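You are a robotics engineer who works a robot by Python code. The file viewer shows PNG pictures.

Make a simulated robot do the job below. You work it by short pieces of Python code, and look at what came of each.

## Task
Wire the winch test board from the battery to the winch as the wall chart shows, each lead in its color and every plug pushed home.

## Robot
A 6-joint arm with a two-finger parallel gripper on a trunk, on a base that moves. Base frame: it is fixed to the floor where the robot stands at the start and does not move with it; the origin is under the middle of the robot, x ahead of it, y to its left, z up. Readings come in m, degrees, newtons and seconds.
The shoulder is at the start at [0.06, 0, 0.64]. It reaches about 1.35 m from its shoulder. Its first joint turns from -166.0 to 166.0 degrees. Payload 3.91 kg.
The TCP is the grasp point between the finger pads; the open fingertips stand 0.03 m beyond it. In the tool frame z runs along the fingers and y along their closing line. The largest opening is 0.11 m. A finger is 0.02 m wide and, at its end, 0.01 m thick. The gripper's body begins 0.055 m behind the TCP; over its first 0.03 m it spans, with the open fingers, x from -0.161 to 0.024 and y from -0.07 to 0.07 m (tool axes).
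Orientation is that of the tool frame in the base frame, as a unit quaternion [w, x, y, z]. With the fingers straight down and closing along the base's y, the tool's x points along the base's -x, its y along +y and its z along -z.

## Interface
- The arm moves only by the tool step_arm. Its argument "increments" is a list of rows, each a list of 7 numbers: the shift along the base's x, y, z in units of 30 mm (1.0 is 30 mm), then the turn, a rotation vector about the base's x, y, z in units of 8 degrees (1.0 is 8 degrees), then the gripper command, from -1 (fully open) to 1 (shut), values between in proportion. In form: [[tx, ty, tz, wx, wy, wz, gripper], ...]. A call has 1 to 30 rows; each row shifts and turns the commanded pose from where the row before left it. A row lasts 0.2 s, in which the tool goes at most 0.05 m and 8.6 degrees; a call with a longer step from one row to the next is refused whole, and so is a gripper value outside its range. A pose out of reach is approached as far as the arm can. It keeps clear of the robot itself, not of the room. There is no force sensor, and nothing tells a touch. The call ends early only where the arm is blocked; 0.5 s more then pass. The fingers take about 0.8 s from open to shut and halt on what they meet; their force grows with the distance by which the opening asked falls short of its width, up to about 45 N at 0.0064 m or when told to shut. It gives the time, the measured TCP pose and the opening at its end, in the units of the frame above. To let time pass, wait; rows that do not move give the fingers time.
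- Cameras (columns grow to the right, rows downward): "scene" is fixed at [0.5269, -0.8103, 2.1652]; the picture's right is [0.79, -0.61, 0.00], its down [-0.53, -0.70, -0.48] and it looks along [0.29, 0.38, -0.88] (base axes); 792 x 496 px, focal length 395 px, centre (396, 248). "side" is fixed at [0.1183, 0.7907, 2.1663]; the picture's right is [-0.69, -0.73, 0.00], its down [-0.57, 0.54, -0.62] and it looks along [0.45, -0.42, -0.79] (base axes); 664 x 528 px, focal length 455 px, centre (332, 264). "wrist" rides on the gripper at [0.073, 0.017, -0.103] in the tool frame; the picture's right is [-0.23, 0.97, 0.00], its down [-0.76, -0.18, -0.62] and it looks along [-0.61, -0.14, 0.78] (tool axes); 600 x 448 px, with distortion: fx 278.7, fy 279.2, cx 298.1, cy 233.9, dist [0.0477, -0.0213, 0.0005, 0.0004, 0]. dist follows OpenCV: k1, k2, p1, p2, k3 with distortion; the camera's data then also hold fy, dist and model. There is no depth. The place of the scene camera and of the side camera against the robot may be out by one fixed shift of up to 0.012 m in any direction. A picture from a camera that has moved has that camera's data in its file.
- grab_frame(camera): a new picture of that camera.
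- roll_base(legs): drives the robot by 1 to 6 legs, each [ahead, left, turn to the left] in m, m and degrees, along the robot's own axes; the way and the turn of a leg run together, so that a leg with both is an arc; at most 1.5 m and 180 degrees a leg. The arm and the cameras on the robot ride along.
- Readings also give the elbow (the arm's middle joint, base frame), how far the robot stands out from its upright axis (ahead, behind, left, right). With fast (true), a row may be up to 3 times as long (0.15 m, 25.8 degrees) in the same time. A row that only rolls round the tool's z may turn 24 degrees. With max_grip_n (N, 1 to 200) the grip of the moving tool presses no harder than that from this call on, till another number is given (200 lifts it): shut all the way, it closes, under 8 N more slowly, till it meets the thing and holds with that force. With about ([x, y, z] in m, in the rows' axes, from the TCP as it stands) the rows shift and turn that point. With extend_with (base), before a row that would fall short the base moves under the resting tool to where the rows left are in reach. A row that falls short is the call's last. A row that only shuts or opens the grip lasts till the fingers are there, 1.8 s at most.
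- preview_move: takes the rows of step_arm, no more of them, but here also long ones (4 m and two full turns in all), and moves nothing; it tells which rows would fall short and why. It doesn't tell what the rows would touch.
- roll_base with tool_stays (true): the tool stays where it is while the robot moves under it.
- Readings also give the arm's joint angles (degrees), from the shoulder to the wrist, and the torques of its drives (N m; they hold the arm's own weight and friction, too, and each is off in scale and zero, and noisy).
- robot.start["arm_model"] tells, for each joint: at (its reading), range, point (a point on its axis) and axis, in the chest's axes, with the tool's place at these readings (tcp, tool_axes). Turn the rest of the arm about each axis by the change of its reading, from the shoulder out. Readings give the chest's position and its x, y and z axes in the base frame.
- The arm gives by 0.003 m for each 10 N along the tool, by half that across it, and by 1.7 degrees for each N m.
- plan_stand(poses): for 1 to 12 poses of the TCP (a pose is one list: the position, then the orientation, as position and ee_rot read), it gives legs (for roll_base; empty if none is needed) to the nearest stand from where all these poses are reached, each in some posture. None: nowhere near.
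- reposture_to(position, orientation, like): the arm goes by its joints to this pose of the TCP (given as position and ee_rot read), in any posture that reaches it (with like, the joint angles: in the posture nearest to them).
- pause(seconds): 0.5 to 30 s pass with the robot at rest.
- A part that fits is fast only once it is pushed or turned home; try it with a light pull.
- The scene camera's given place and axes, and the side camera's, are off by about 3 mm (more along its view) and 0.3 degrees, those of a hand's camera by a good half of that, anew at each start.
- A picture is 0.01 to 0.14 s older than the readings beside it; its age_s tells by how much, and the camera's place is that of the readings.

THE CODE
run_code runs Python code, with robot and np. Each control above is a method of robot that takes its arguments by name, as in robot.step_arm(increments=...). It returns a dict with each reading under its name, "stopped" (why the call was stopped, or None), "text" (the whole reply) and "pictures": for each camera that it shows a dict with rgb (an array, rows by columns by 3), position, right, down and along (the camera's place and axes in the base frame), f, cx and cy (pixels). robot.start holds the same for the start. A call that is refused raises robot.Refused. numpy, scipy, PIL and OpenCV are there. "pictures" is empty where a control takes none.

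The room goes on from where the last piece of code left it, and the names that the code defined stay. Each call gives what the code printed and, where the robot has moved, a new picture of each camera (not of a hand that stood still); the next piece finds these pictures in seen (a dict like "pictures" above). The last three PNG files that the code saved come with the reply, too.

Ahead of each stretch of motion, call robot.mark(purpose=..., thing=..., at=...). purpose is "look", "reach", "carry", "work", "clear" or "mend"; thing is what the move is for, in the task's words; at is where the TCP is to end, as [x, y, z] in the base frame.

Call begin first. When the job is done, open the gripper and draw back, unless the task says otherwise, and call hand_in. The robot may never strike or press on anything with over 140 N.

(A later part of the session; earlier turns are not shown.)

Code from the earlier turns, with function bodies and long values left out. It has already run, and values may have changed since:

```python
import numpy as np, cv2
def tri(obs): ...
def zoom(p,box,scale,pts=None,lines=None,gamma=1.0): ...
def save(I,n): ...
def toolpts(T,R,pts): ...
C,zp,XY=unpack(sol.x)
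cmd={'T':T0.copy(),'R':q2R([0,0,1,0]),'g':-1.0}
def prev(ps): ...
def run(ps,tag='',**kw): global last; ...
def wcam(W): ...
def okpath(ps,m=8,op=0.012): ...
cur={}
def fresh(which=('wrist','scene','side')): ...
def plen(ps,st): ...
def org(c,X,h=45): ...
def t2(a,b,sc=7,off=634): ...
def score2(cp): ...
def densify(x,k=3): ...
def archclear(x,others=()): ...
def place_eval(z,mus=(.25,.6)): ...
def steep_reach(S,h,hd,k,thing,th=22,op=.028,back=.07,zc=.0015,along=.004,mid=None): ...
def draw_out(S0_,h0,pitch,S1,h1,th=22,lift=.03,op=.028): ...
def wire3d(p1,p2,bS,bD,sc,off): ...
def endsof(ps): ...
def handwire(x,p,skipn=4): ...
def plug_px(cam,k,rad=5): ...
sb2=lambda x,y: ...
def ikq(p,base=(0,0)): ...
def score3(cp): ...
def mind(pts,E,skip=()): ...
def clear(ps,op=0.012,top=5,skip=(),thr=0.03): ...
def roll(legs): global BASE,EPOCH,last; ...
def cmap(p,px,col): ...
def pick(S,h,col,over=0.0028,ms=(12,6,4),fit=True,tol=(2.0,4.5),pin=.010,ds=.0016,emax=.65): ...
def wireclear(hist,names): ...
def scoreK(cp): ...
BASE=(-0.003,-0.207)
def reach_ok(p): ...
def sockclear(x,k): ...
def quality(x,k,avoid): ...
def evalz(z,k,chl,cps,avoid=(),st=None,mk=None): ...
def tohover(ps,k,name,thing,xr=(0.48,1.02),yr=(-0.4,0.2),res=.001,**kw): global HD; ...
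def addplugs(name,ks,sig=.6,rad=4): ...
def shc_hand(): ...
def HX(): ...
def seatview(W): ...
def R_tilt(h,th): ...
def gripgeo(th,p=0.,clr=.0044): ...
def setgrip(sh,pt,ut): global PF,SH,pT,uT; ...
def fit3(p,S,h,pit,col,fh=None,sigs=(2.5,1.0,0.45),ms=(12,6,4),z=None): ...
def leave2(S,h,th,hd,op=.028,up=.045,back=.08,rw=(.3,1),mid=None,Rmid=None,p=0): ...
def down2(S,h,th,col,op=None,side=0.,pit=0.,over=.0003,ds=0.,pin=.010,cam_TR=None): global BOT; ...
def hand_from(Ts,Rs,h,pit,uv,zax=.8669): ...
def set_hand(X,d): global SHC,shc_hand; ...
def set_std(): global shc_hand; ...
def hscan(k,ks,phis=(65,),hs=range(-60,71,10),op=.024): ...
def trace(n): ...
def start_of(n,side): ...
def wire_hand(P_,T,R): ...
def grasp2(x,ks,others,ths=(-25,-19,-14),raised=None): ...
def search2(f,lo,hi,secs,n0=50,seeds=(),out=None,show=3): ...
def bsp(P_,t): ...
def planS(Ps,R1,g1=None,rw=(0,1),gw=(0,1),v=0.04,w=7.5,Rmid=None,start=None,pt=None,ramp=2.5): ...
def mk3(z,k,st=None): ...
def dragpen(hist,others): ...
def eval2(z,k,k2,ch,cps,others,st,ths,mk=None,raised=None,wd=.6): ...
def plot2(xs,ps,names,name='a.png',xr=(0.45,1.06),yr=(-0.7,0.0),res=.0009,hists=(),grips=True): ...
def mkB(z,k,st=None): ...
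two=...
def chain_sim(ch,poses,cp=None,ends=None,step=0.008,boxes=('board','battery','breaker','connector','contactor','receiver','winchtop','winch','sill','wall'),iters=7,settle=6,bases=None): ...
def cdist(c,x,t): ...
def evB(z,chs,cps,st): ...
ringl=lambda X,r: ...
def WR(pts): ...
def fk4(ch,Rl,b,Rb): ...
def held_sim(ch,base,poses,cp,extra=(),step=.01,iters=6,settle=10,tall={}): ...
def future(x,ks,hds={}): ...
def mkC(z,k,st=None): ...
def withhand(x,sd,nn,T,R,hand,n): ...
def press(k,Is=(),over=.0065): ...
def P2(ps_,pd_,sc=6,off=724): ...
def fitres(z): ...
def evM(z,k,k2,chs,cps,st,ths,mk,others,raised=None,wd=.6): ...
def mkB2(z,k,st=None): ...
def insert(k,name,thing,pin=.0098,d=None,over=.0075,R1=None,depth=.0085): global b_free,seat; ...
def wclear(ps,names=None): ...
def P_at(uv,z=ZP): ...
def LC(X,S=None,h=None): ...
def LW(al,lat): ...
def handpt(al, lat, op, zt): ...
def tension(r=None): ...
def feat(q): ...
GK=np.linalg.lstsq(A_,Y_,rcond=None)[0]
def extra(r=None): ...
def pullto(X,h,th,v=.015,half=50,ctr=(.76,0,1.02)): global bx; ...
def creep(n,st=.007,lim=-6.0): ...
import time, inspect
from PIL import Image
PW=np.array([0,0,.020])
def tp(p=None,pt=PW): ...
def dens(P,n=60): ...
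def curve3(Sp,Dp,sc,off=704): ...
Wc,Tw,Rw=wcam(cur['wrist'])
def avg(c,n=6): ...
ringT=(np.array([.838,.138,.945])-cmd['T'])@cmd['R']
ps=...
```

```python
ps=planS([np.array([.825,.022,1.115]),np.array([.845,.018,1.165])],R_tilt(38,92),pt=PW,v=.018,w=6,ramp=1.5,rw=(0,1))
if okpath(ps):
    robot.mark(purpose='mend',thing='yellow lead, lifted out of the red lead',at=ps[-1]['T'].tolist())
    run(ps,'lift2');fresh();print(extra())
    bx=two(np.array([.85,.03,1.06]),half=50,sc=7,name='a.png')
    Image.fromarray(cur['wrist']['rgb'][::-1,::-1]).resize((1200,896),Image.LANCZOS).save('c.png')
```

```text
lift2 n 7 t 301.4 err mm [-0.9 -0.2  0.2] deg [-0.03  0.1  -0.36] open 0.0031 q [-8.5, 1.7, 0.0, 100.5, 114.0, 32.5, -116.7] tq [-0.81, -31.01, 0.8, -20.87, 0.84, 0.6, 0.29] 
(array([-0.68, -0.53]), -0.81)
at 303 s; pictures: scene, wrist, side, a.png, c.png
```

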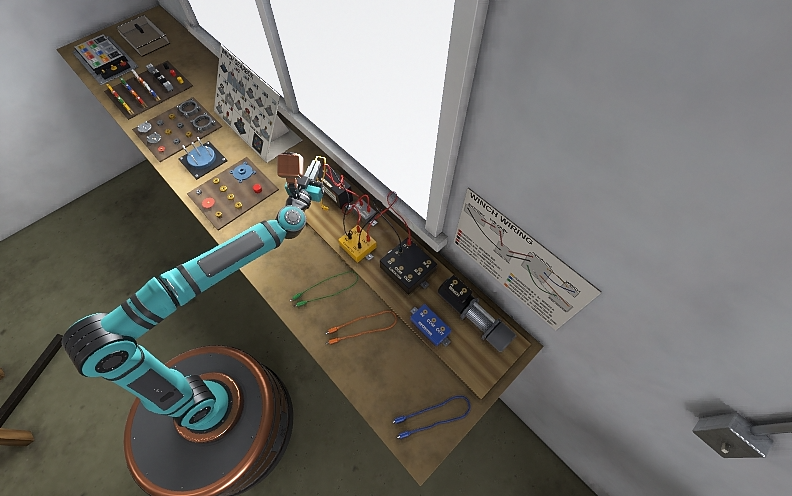

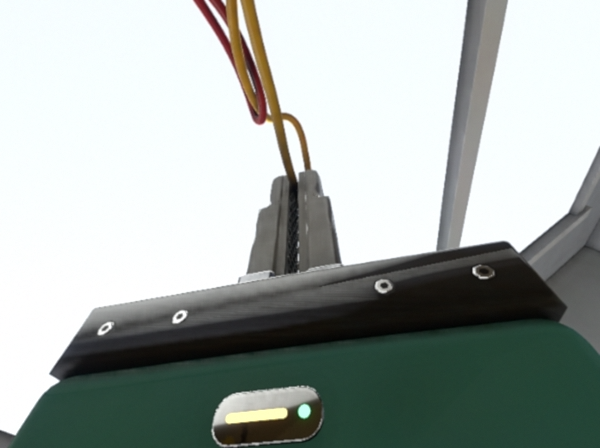

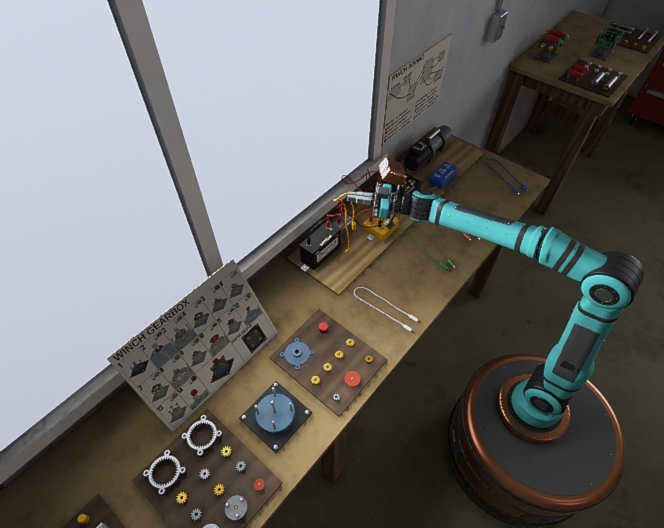

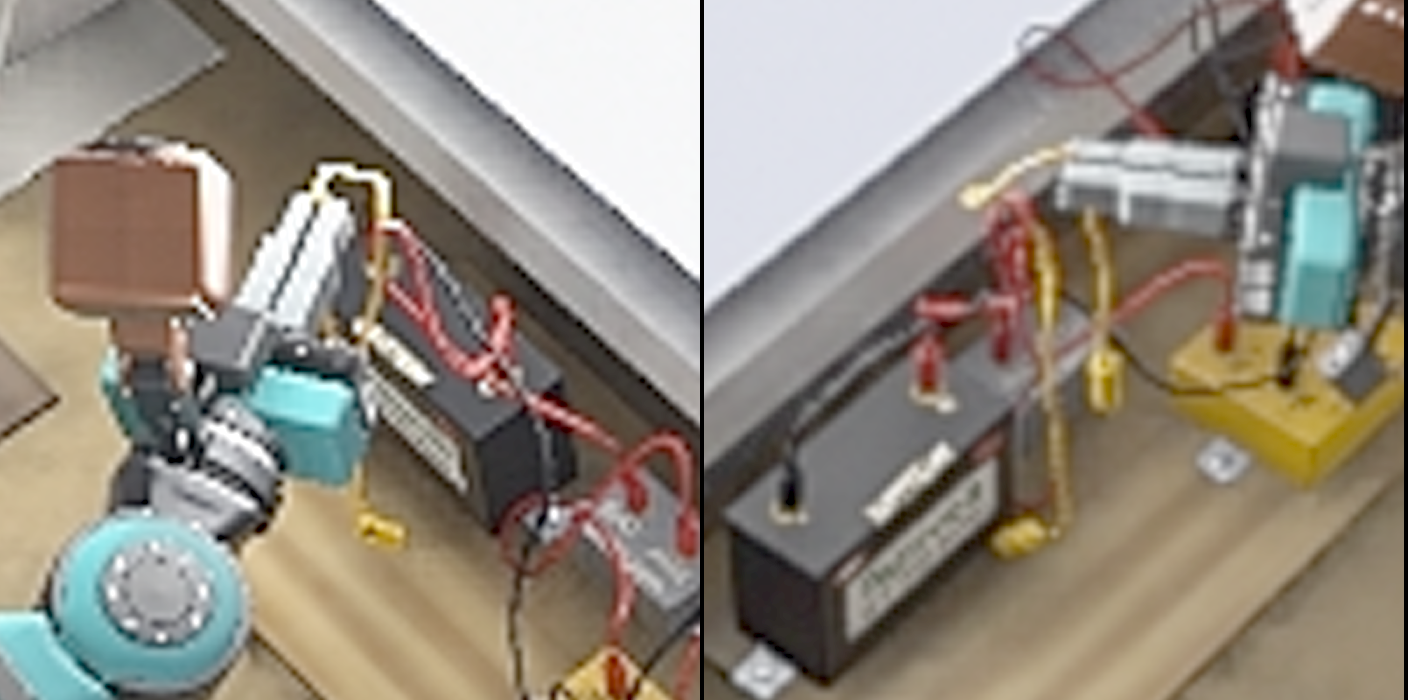

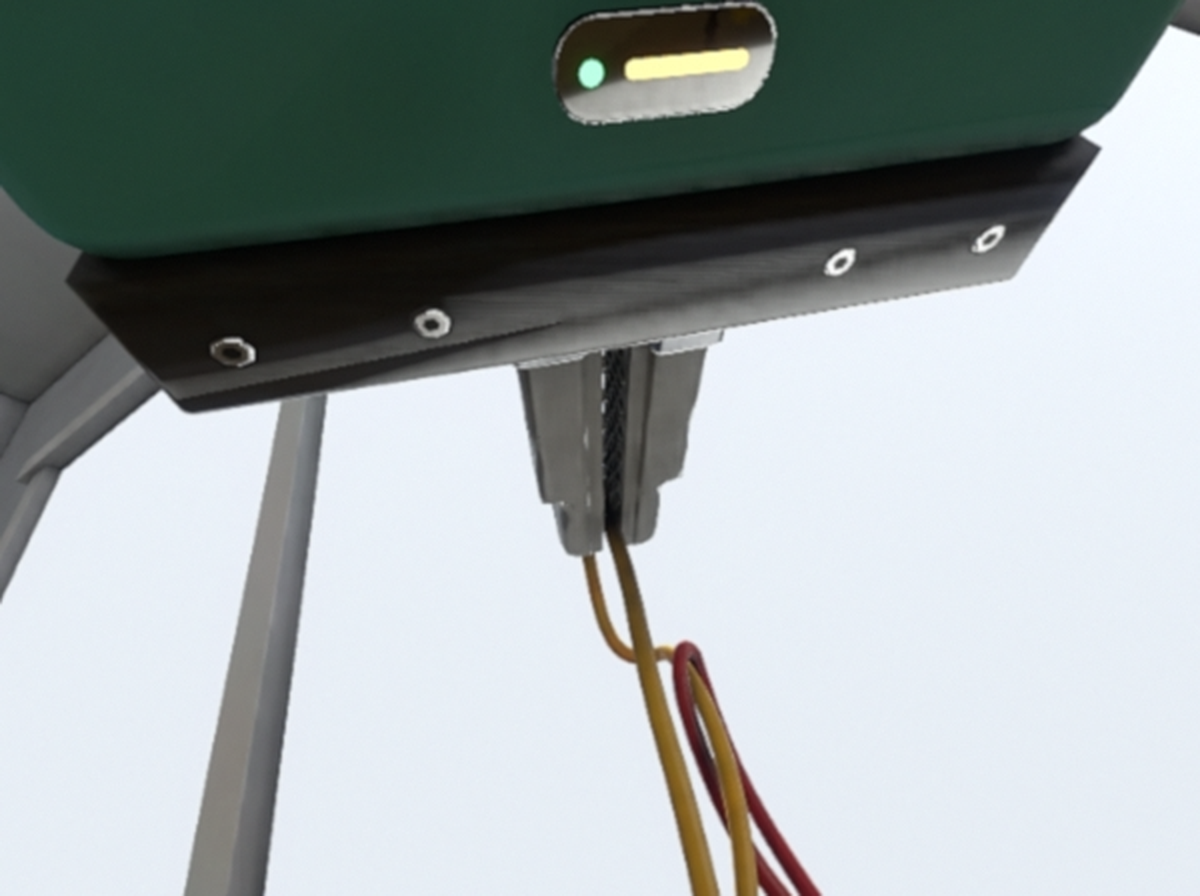

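```python
fresh();Wc,Tw,Rw=wcam(cur['wrist'])
save(zoom(Wc,(190,0,350,190),5,gamma=.6),'c.png')
bx=two(np.array([.875,.02,1.14]),half=20,sc=17.5,name='a.png');print(tp(),extra(robot.grab_frame(camera='wrist')) if False else '')
```

```text
[0.845 0.018 1.165]
at 308 s; pictures: c.png, a.png
```

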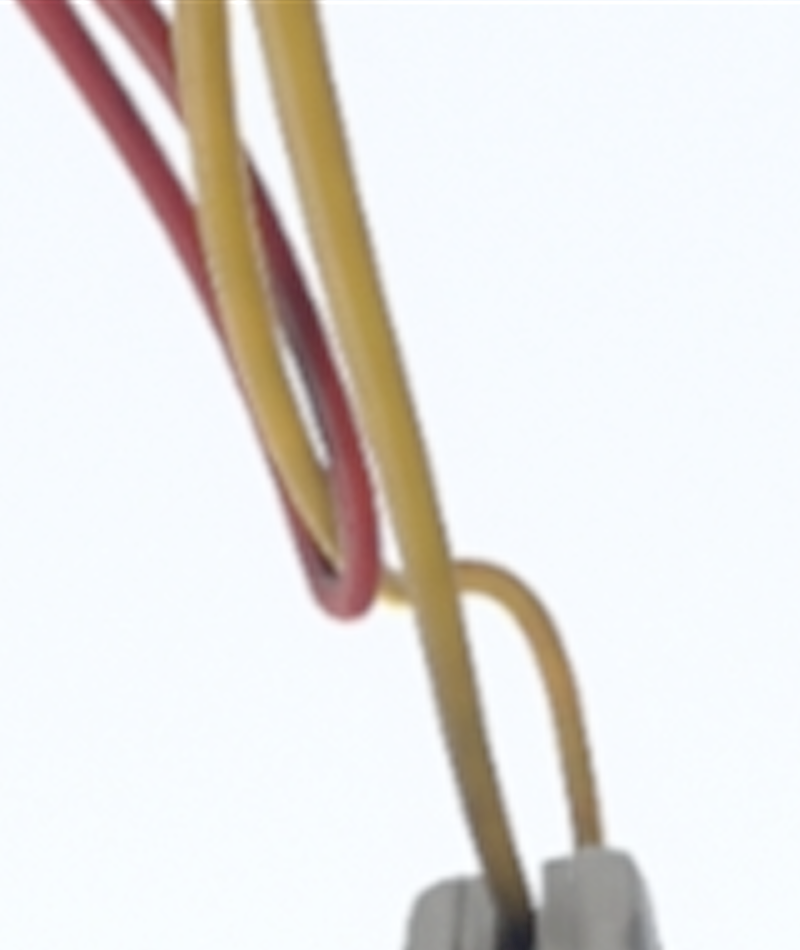

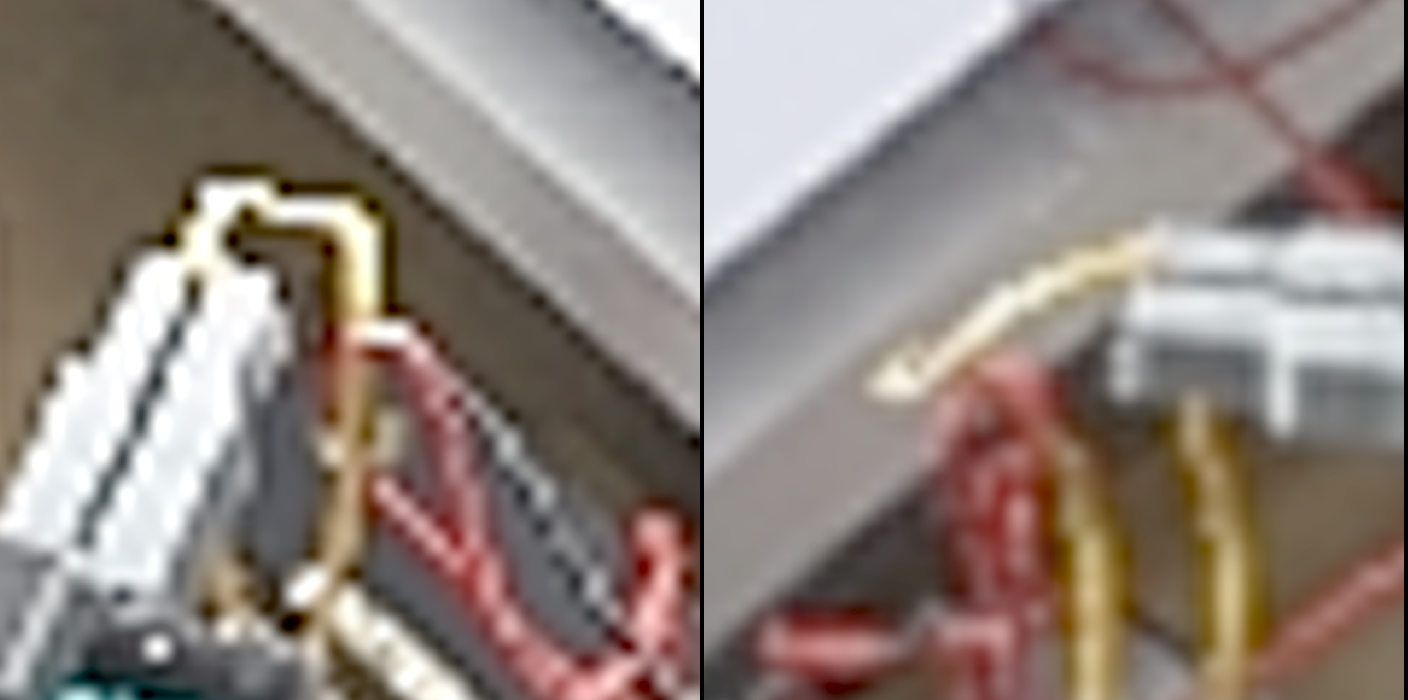

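```python
sc=17.5
def W3(w,s=None,d=None):
    o=[(Wc,w[0]/5+190,w[1]/5)]
    if s is not None:o.append((C['S'],*(np.array(s)/sc+bx[0][:2])))
    if d is not None:o.append((C['D'],*((np.array(d)-[704,0])/sc+bx[1][:2])))
    return tri(o)
def curveW(Wp,Q,which,z=(5,190,0)):
    Dd=dens(np.c_[np.array(Q,float),np.zeros(len(Q))],150)[:,:2];out=[]
    for w in Wp:
        r=[W3(w,**{which:d}) for d in Dd];i=int(np.argmin([x[1][0] for x in r]));out.append(np.r_[r[i][0],r[i][1][0]])
    return np.array(out)
print(curveW([(590,830),(570,690),(540,610),(480,572),(400,595)],[(190,265),(215,200),(250,195),(300,212),(350,220),(360,270),(358,330)],'s').round(4))
print(curveW([(340,570),(300,480),(250,370),(220,240),(205,100)],[(360,270),(358,330),(352,420),(345,540),(320,600),(310,700)],'s').round(4))
print(curveW([(340,570),(300,480),(250,370),(220,240),(205,100)],[(960,360),(1030,400),(1070,450),(1095,540),(1097,700)],'d').round(4))
print('red tip',W3((345,605),(370,335),(1005,365)))
print('curl corners',P2((225,195),(890,380),sc,704),P2((355,225),(885,385),sc,704))
```

```text
[[0.8662 0.0431 1.1677 0.    ]
 [0.8752 0.0509 1.1549 0.1   ]
 [0.8809 0.053  1.1467 0.1   ]
 [0.8878 0.0501 1.1417 0.    ]
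 [0.8871 0.038  1.1397 0.    ]]
[[0.8782 0.027  1.1316 0.    ]
 [0.873  0.0232 1.1209 0.1   ]
 [0.8675 0.019  1.1098 0.1   ]
 [0.8652 0.0191 1.1    0.1   ]
 [0.8646 0.0213 1.0911 0.1   ]]
[[0.8892 0.0325 1.1349 0.1   ]
 [0.8727 0.023  1.1208 0.    ]
 [0.8702 0.0202 1.1103 0.1   ]
 [0.8669 0.0197 1.1002 0.1   ]
 [0.864  0.0208 1.0911 0.1   ]]
red tip (array([0.8815, 0.0272, 1.1352]), [1.1, 1.4, 1.0])
curl corners (array([0.8755, 0.0592, 1.1531]), [4.2, 4.2]) (array([0.8925, 0.0488, 1.137 ]), [0.2, 0.2])
at 308 s; pictures: none, as the robot has not moved
```

```python
ringT=(np.array([.8815,.0272,1.135])-cmd['T'])@cmd['R']
ps=planS([np.array([.876,.055,1.118]),np.array([.872,.082,1.116]),np.array([.872,.095,1.14])],R_tilt(76,102),pt=ringT,v=.018,w=6,ramp=1.5,rw=(0,.8))
for p in ps:
    X=tp(p,ringT);print(tp(p).round(3),X.round(3),round(np.linalg.norm(X-[.96,-.044,.955]),3),ikq(p,BASE),toolpts(p['T'],p['R'],np.array([[.097,.017,-.11]])).round(3))
print(clear(ps,.004),prev(ps))
```

```text
[0.844 0.022 1.162] [0.881 0.032 1.132] 0.209 (7, 32, np.float64(0.803)) [[ 0.735 -0.044  1.06 ]]
[0.843 0.027 1.157] [0.879 0.041 1.128] 0.209 (8, 39, np.float64(0.805)) [[ 0.742 -0.046  1.052]]
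[0.843 0.03  1.154] [0.878 0.047 1.125] 0.21 (10, 45, np.float64(0.81)) [[ 0.75  -0.05   1.046]]
[0.843 0.032 1.151] [0.877 0.053 1.124] 0.212 (11, 52, np.float64(0.818)) [[ 0.759 -0.054  1.041]]
[0.844 0.034 1.149] [0.876 0.058 1.123] 0.214 (13, 58, np.float64(0.827)) [[ 0.769 -0.057  1.036]]
[0.845 0.036 1.148] [0.875 0.064 1.122] 0.216 (15, 64, np.float64(0.839)) [[ 0.78  -0.058  1.032]]
[0.847 0.04  1.147] [0.874 0.07  1.122] 0.22 (17, 70, np.float64(0.852)) [[ 0.792 -0.058  1.028]]
[0.848 0.046 1.149] [0.873 0.08  1.125] 0.228 (19, 75, np.float64(0.868)) [[ 0.804 -0.053  1.027]]
[0.848 0.058 1.159] [0.872 0.092 1.136] 0.243 (19, 75, np.float64(0.876)) [[ 0.805 -0.042  1.037]]
[0.848 0.061 1.164] [0.872 0.095 1.14 ] 0.248 (19, 74, np.float64(0.879)) [[ 0.805 -0.039  1.042]]
[] every row is in reach
at 310 s; pictures: scene, wrist, side
```

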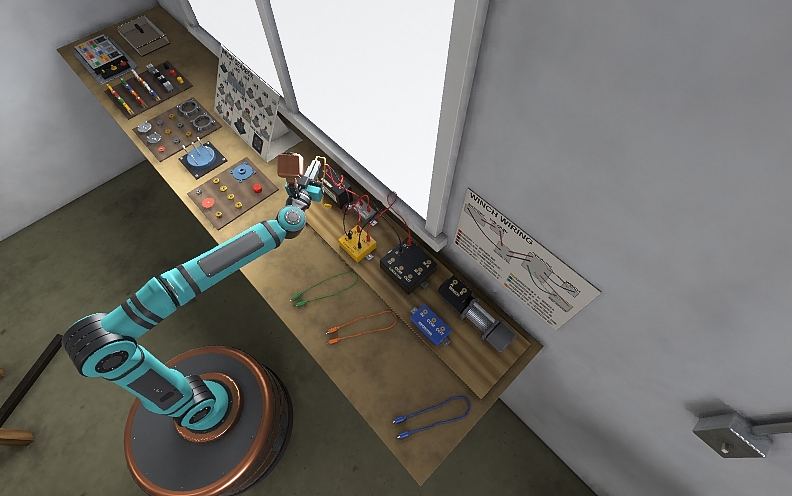

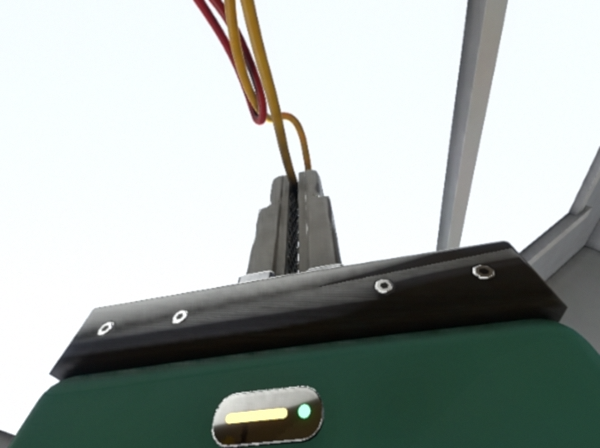

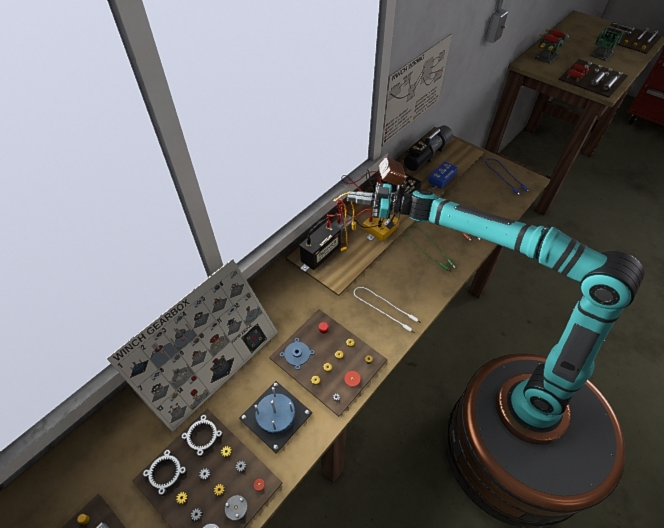

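```python
robot.mark(purpose='mend',thing='yellow lead, lifted out of the red lead',at=ps[-1]['T'].tolist())
run(ps,'swingL');fresh();print(extra())
bx=two(np.array([.86,.06,1.04]),half=50,sc=7,name='a.png')
Image.fromarray(cur['wrist']['rgb'][::-1,::-1]).resize((1200,896),Image.LANCZOS).save('c.png')
```

```text
swingL n 10 t 312.8 err mm [-1.4  0.1 -0.7] deg [-0.44  0.45 -0.22] open 0.0031 q [-4.5, 13.9, 0.0, 89.6, 106.0, 75.3, -107.3] tq [-1.06, -42.55, 1.03, -20.49, 1.48, 0.26, 0.31] 
(array([-0.41, -0.64]), -1.06)
at 314 s; pictures: scene, wrist, side, a.png, c.png
```

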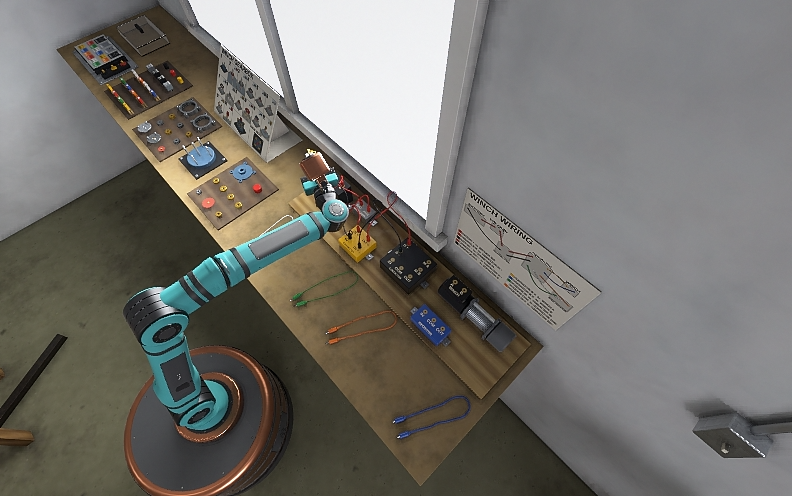

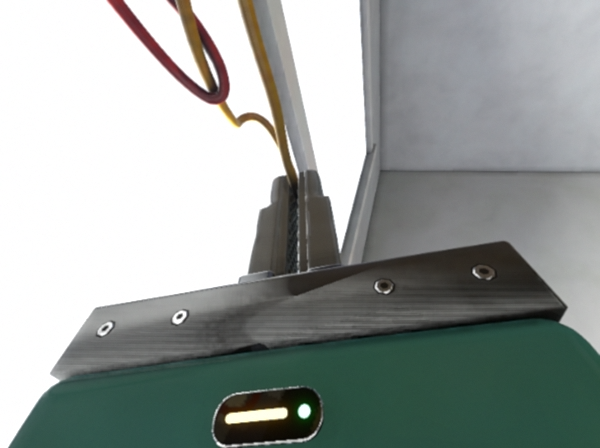

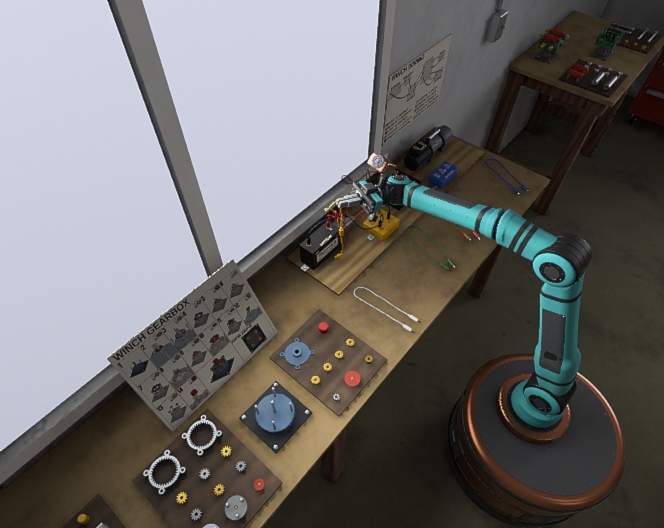

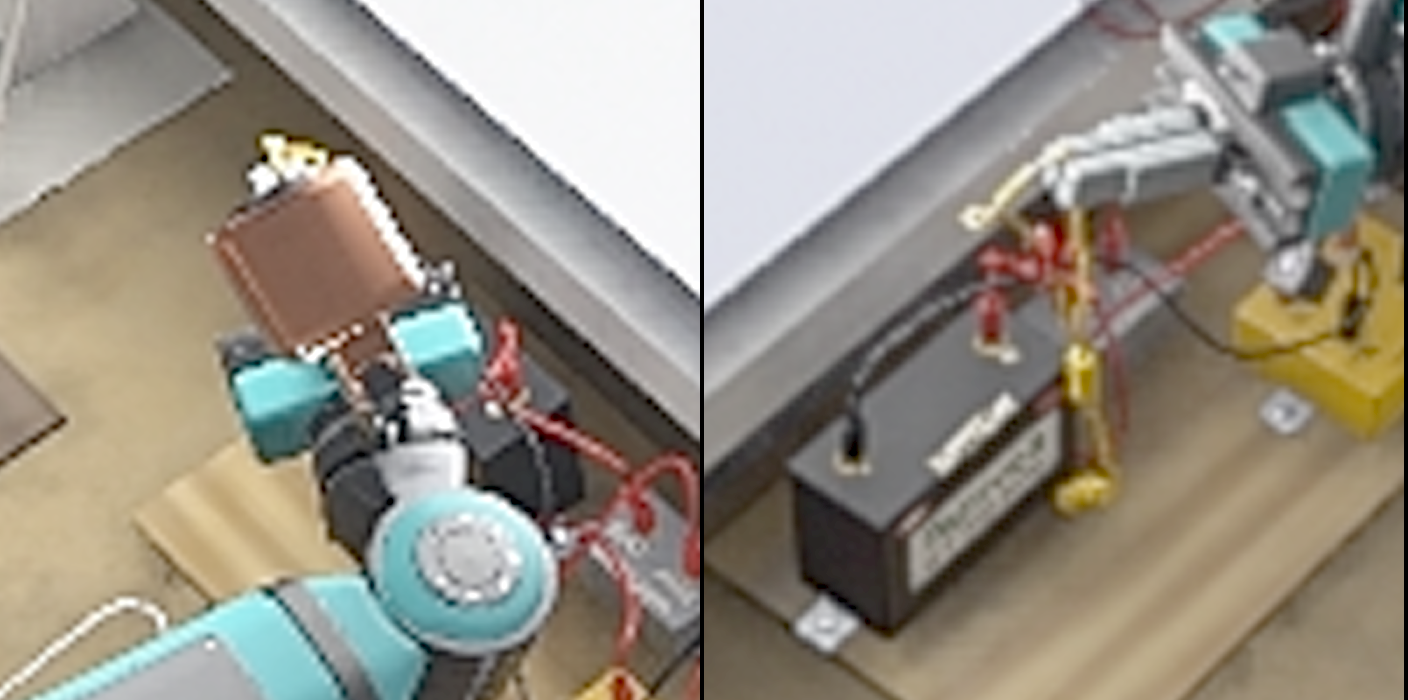

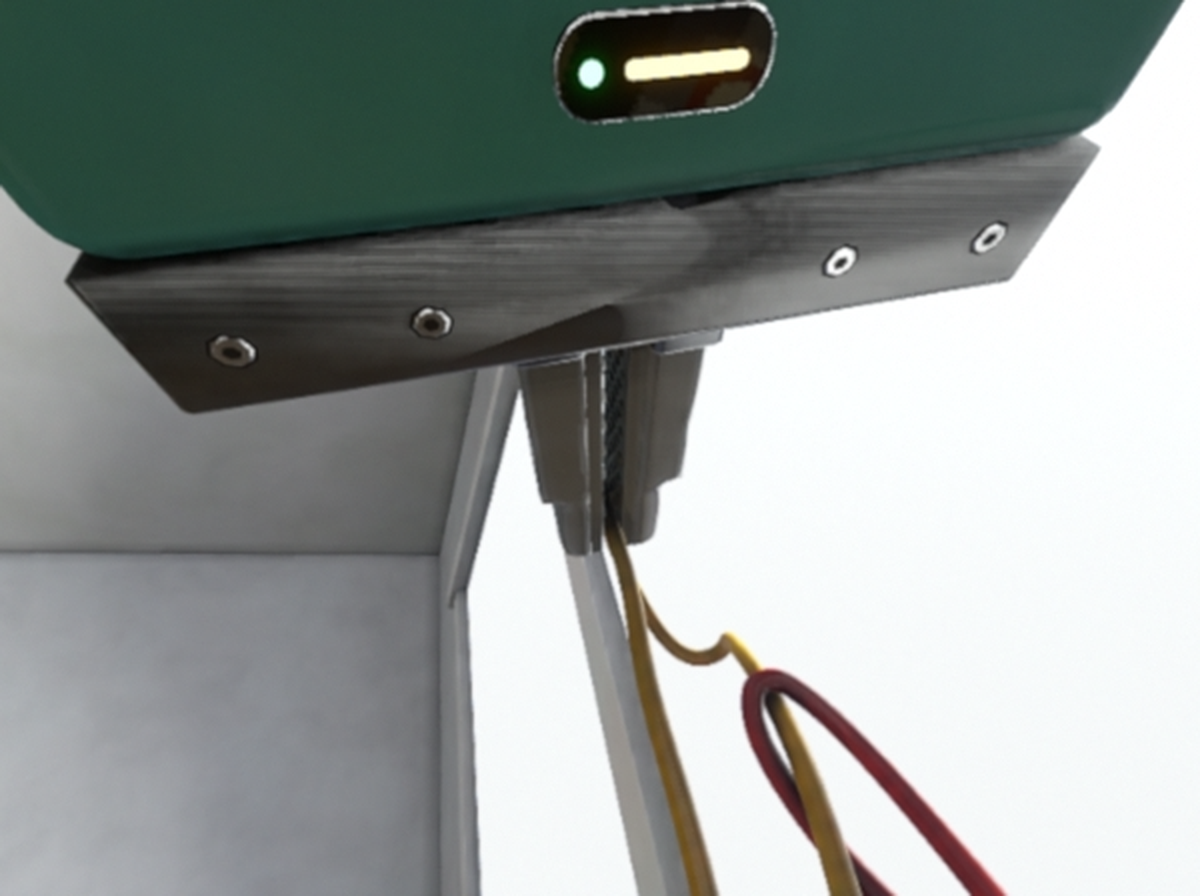

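```python
ps=planS([np.array([.852,.064,1.22]),np.array([.858,.05,1.30])],R_tilt(62,105),pt=PW,v=.02,w=6,ramp=1.5,rw=(.2,1))
if okpath(ps):
    robot.mark(purpose='mend',thing='yellow lead, lifted out of the red lead',at=ps[-1]['T'].tolist())
    run(ps,'lift3');fresh();print(extra())
    bx=two(np.array([.87,.05,1.13]),half=55,sc=350/55,name='a.png')
    Image.fromarray(cur['wrist']['rgb'][::-1,::-1]).resize((900,672),Image.LANCZOS).save('c.png')
```

```text
lift3 n 9 t 321.3 err mm [-4.  -0.   0.1] deg [-0.08  0.46 -0.08] open 0.0031 q [-5.6, 9.5, 0.0, 82.3, 108.7, 58.6, -101.3] tq [-1.33, -37.91, 1.43, -20.86, 1.36, 0.1, 0.28] 
(array([ 0.65, -0.66]), -1.33)
at 322 s; pictures: scene, wrist, side, a.png, c.png
```

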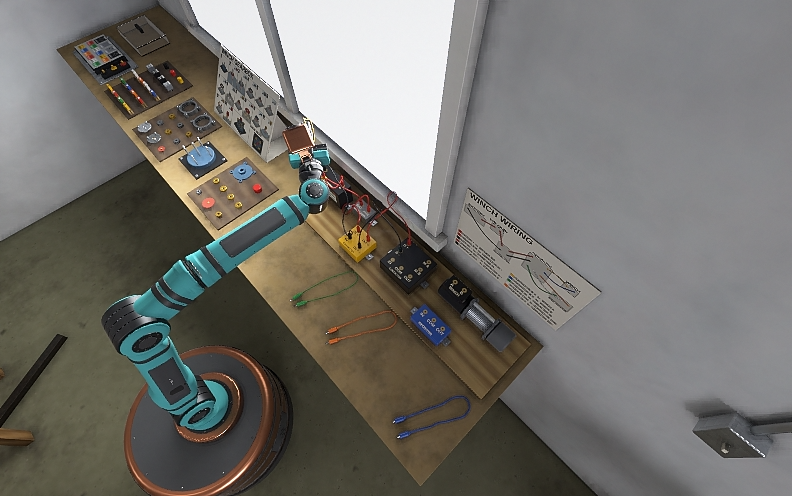

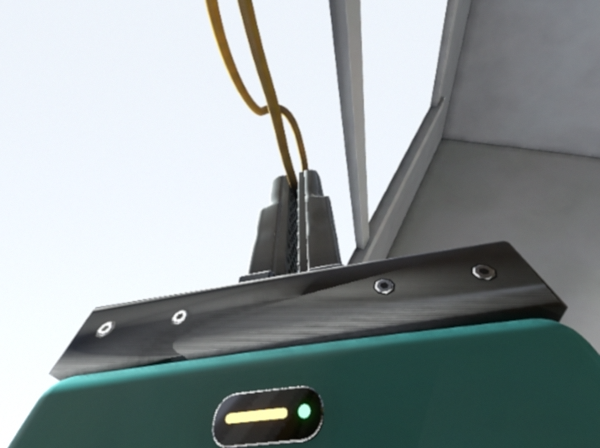

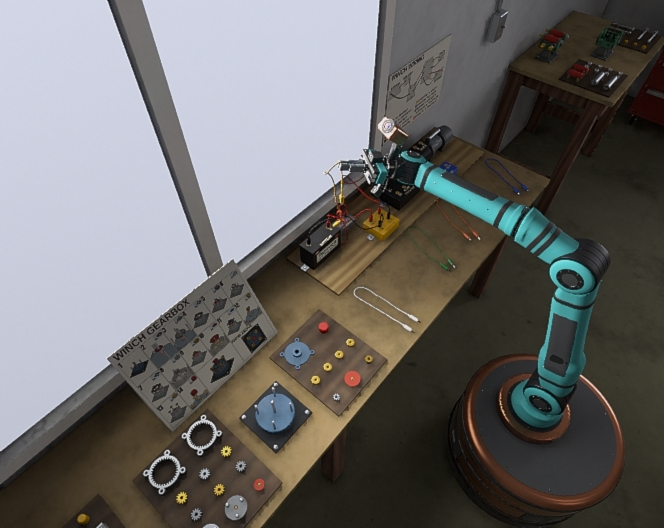

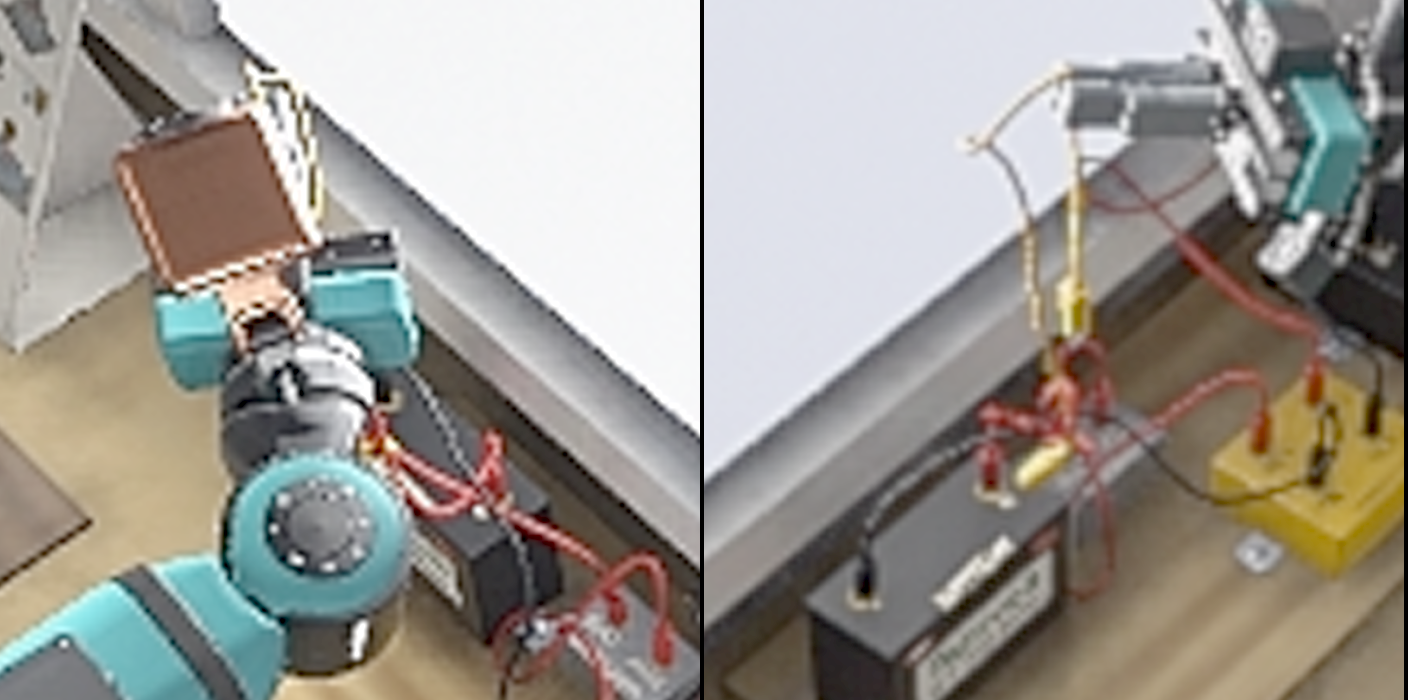

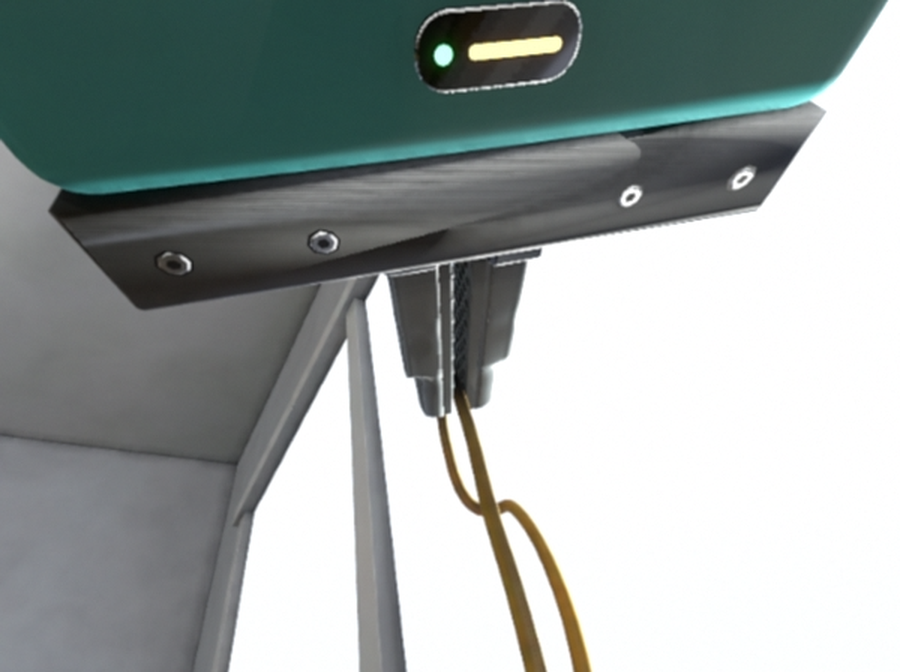

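```python
curlT=(np.array([.872,.075,1.275])-cmd['T'])@cmd['R']
ps=planS([np.array([.868,.06,1.275]),np.array([.862,.04,1.28]),np.array([.86,.035,1.335])],R_tilt(-5,62),pt=curlT,v=.018,w=6.5,ramp=1.5,rw=(0,.62))
for p in ps: print(tp(p).round(3),tp(p,curlT).round(3),ikq(p,BASE))
print(clear(ps,.004),prev(ps))
```

```text
[0.857 0.046 1.301] [0.871 0.071 1.275] (14, 56, np.float64(0.921))
[0.855 0.043 1.303] [0.869 0.065 1.276] (12, 49, np.float64(0.915))
[0.853 0.042 1.305] [0.868 0.062 1.277] (11, 43, np.float64(0.913))
[0.852 0.041 1.308] [0.868 0.059 1.278] (9, 36, np.float64(0.913))
[0.852 0.041 1.311] [0.867 0.057 1.28 ] (8, 31, np.float64(0.917))
[0.852 0.041 1.314] [0.866 0.055 1.281] (8, 27, np.float64(0.923))
[0.852 0.041 1.316] [0.866 0.053 1.283] (7, 24, np.float64(0.932))
[0.852 0.042 1.319] [0.865 0.051 1.285] (8, 25, np.float64(0.943))
[0.853 0.042 1.322] [0.865 0.049 1.287] (8, 29, np.float64(0.957))
[0.854 0.043 1.325] [0.864 0.048 1.289] (9, 34, np.float64(0.972))
[0.855 0.043 1.329] [0.864 0.046 1.292] (10, 41, np.float64(0.99))
[0.856 0.043 1.332] [0.863 0.044 1.295] (12, 48, np.float64(1.009))
[0.858 0.043 1.337] [0.863 0.042 1.299] (15, 56, np.float64(1.03))
[0.857 0.039 1.35 ] [0.861 0.038 1.313] (16, 61, np.float64(1.047))
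[0.856 0.037 1.367] [0.86  0.036 1.329] (17, 63, np.float64(1.059))
[0.856 0.036 1.373] [0.86  0.035 1.335] (17, 64, np.float64(1.063))
[] every row is in reach
at 322 s; pictures: scene, wrist, side
```

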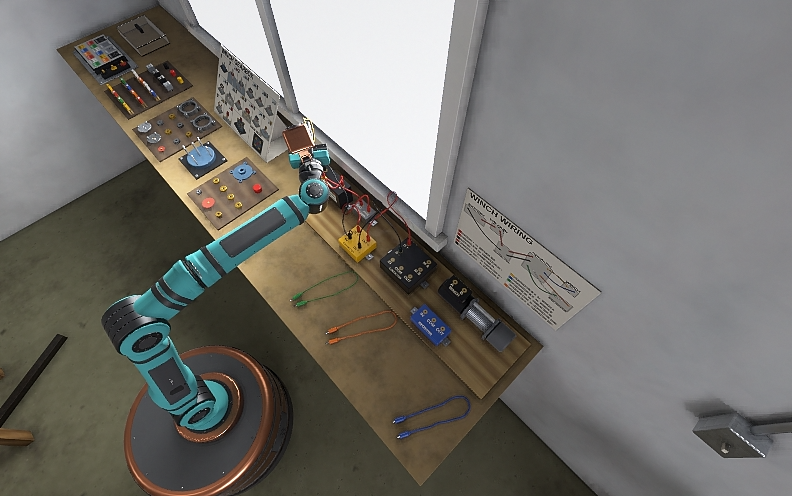

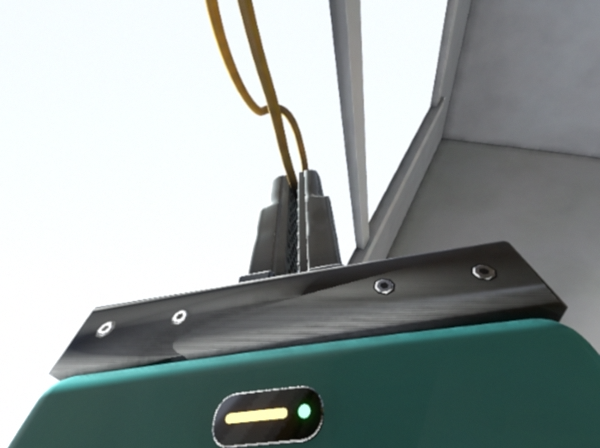

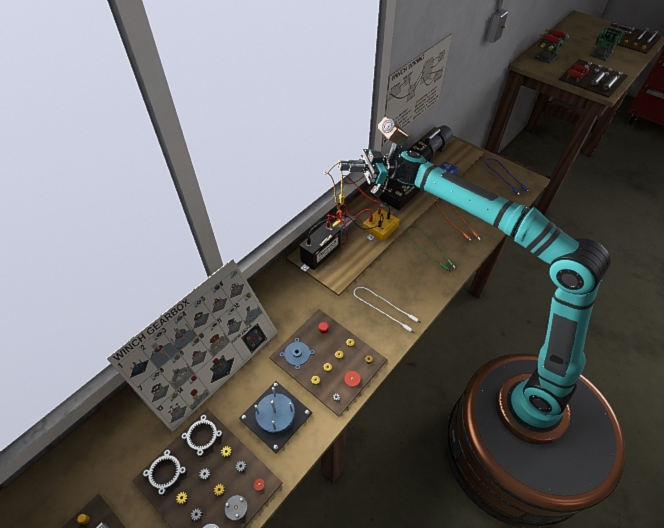

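```python
robot.mark(purpose='mend',thing='yellow lead, lifted out of the red lead',at=ps[-1]['T'].tolist())
run(ps,'lift4');fresh();print(extra())
bx=two(np.array([.87,.03,1.12]),half=50,sc=7,name='a.png')
Image.fromarray(cur['wrist']['rgb'][::-1,::-1]).resize((900,672),Image.LANCZOS).save('c.png')
```

```text
lift4 n 16 t 326.8 err mm [-3.9  1.1  0.4] deg [ 0.41  0.33 -0.11] open 0.0031 q [-23.9, 11.9, 0.0, 53.1, -29.1, 59.6, 30.5] tq [-0.63, -37.55, 1.06, -18.2, -0.42, -1.36, 0.31] 
(array([1.86, 1.81]), -0.63)
at 328 s; pictures: scene, wrist, side, a.png, c.png
```

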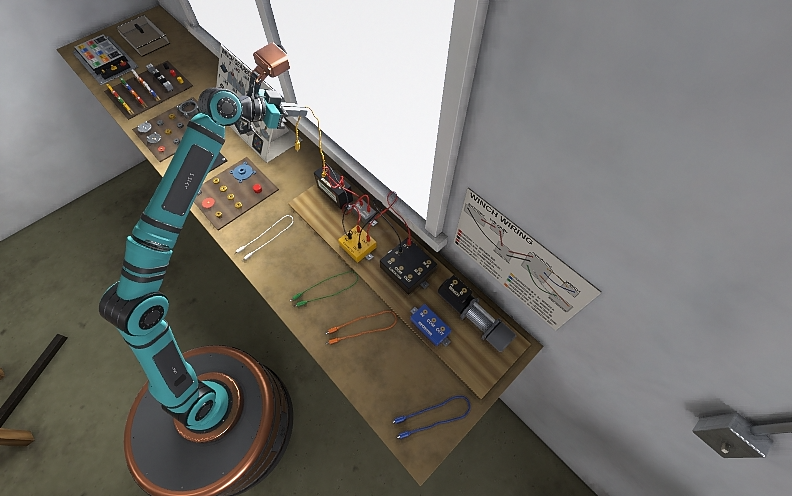

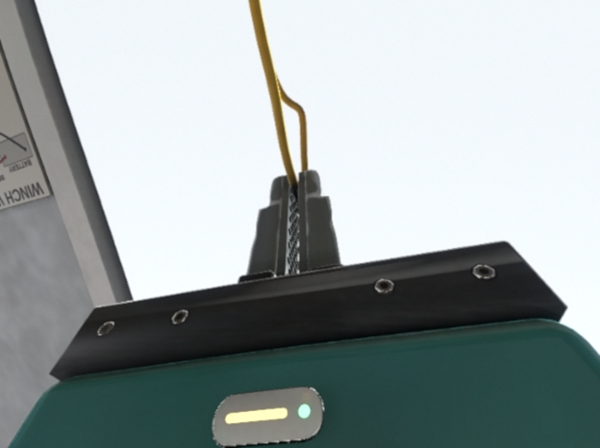

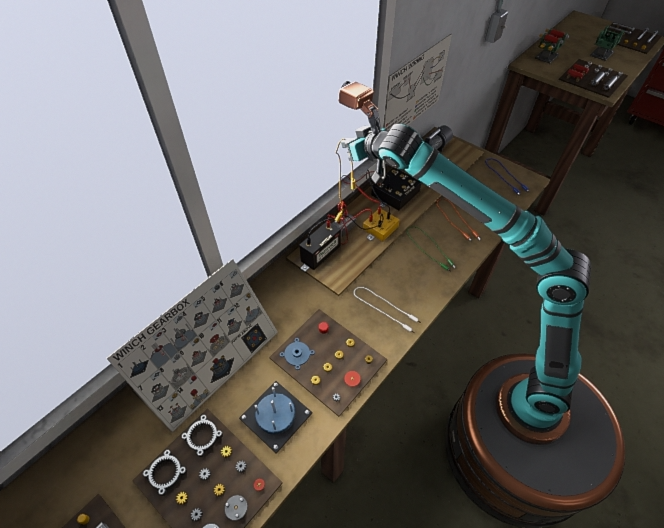

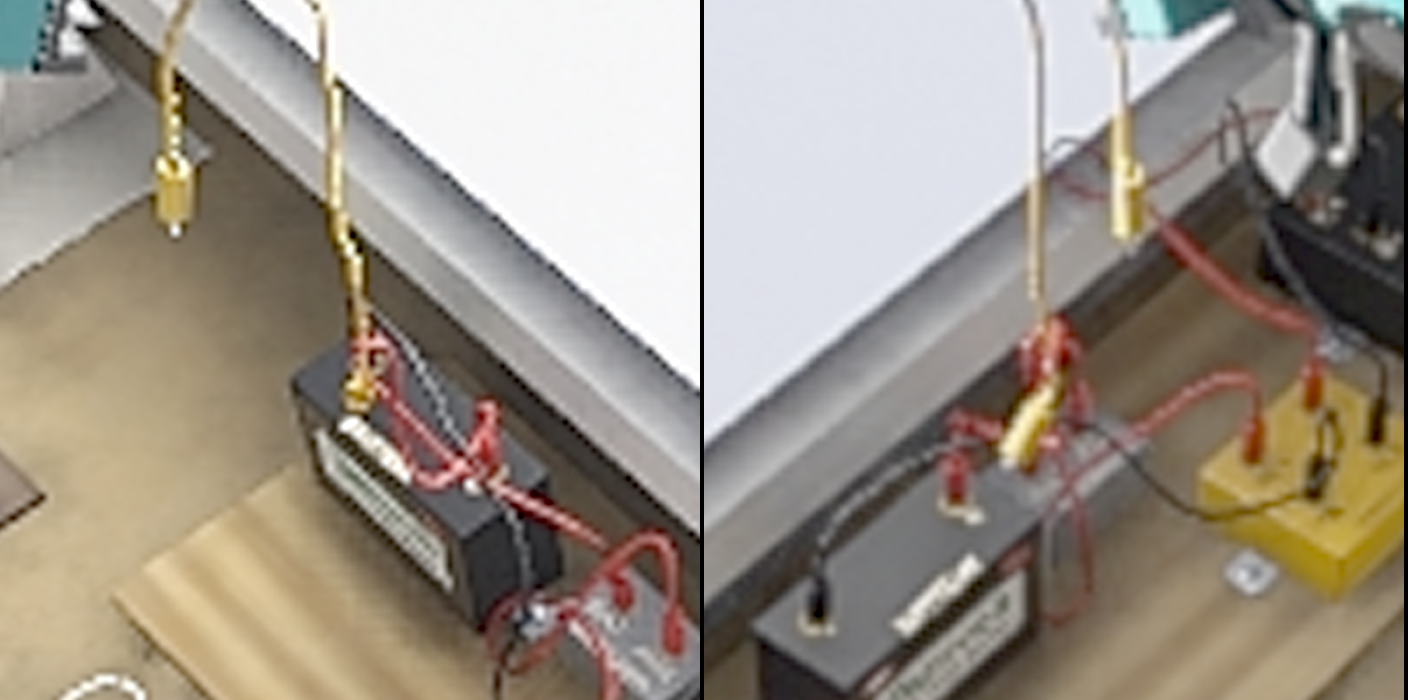

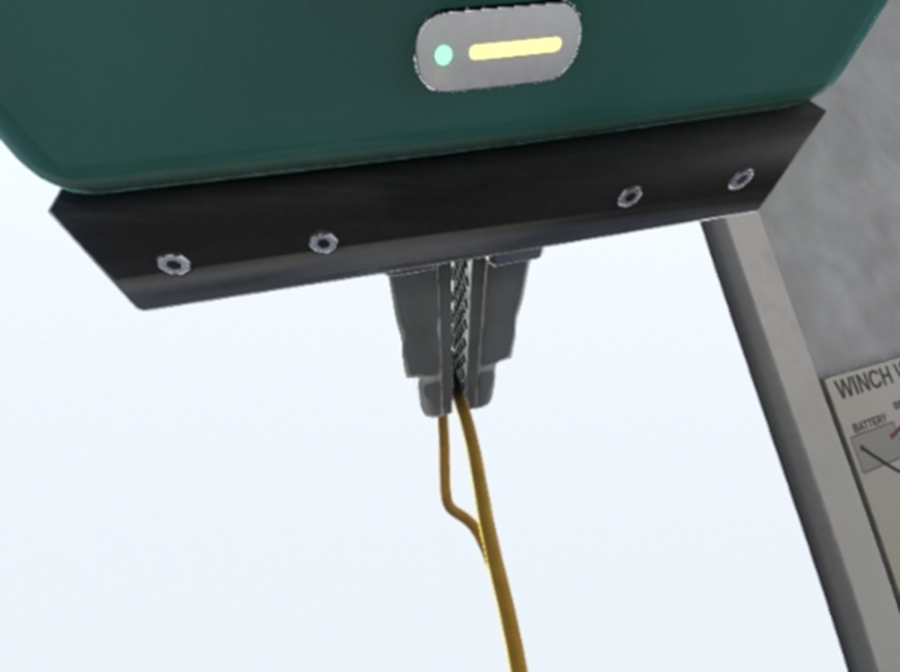

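```python
fresh();bx=two(np.array([.88,.035,1.10]),half=20,sc=17.5,name='a.png')
```

```text
at 328 s; pictures: a.png
```

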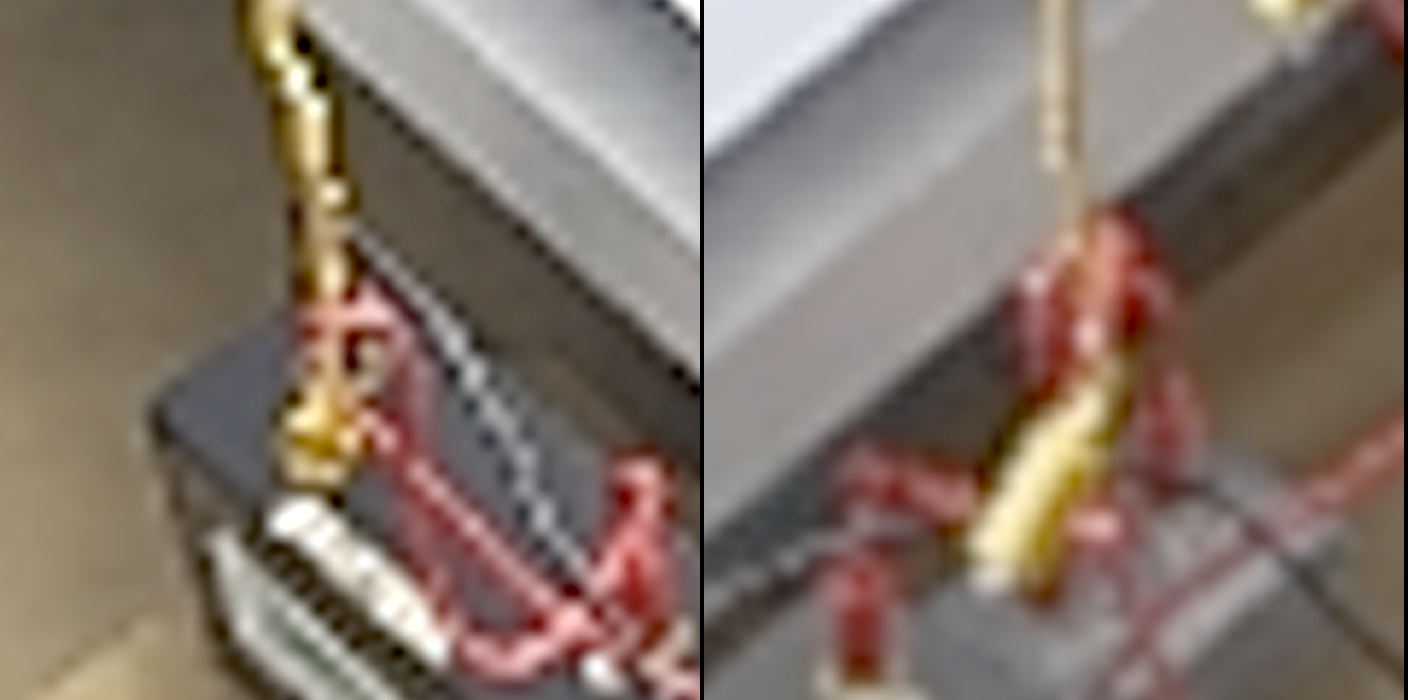

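```python
for n,a,b in [('ring',(345,312),(1090,320)),('kink',(325,385),(1105,385)),('rear',(320,425),(1065,440)),('front',(315,465),(1005,560)),('wire',(318,140),(1060,120))]:
    X,e=P2(a,b,17.5,704);print(n,X,e,np.linalg.norm(X-[.96,-.044,.955]).round(3),np.linalg.norm(X-[.931,.036,1.01]).round(3))
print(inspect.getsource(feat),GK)
```

```text
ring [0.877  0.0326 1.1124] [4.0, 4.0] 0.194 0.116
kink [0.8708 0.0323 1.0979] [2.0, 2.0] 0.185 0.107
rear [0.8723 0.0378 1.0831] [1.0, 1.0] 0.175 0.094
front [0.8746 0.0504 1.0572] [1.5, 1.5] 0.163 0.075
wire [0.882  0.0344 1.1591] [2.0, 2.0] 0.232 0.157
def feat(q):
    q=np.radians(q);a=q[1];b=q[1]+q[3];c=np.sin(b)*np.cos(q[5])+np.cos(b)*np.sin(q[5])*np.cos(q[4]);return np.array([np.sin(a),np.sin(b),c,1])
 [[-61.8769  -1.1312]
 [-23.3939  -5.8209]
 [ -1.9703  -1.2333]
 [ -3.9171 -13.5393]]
at 328 s; pictures: none, as the robot has not moved
```

```python
ps=planS([tp()+[.004,-.025,.028],tp()+[.008,-.055,.058]],R_tilt(-8,66),pt=PW,v=.014,w=6.5,ramp=1.5)
if okpath(ps):
    robot.mark(purpose='mend',thing='yellow lead, lifted out of the red lead',at=ps[-1]['T'].tolist())
    run(ps,'lift5');fresh();print(extra())
    bx=two(np.array([.88,.01,1.12]),half=35,sc=10,name='a.png')
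```

```text
lift5 n 8 t 329.8 err mm [-1.4  2.1 -0.4] deg [ 0.01  0.15 -0.21] open 0.0031 q [-20.2, 13.8, 0.0, 45.3, -29.3, 61.1, 27.5] tq [-1.09, -39.6, 1.23, -17.1, -0.55, -1.55, 0.35] 
(array([0.74, 2.7 ]), -1.09)
at 331 s; pictures: scene, wrist, side, a.png
```

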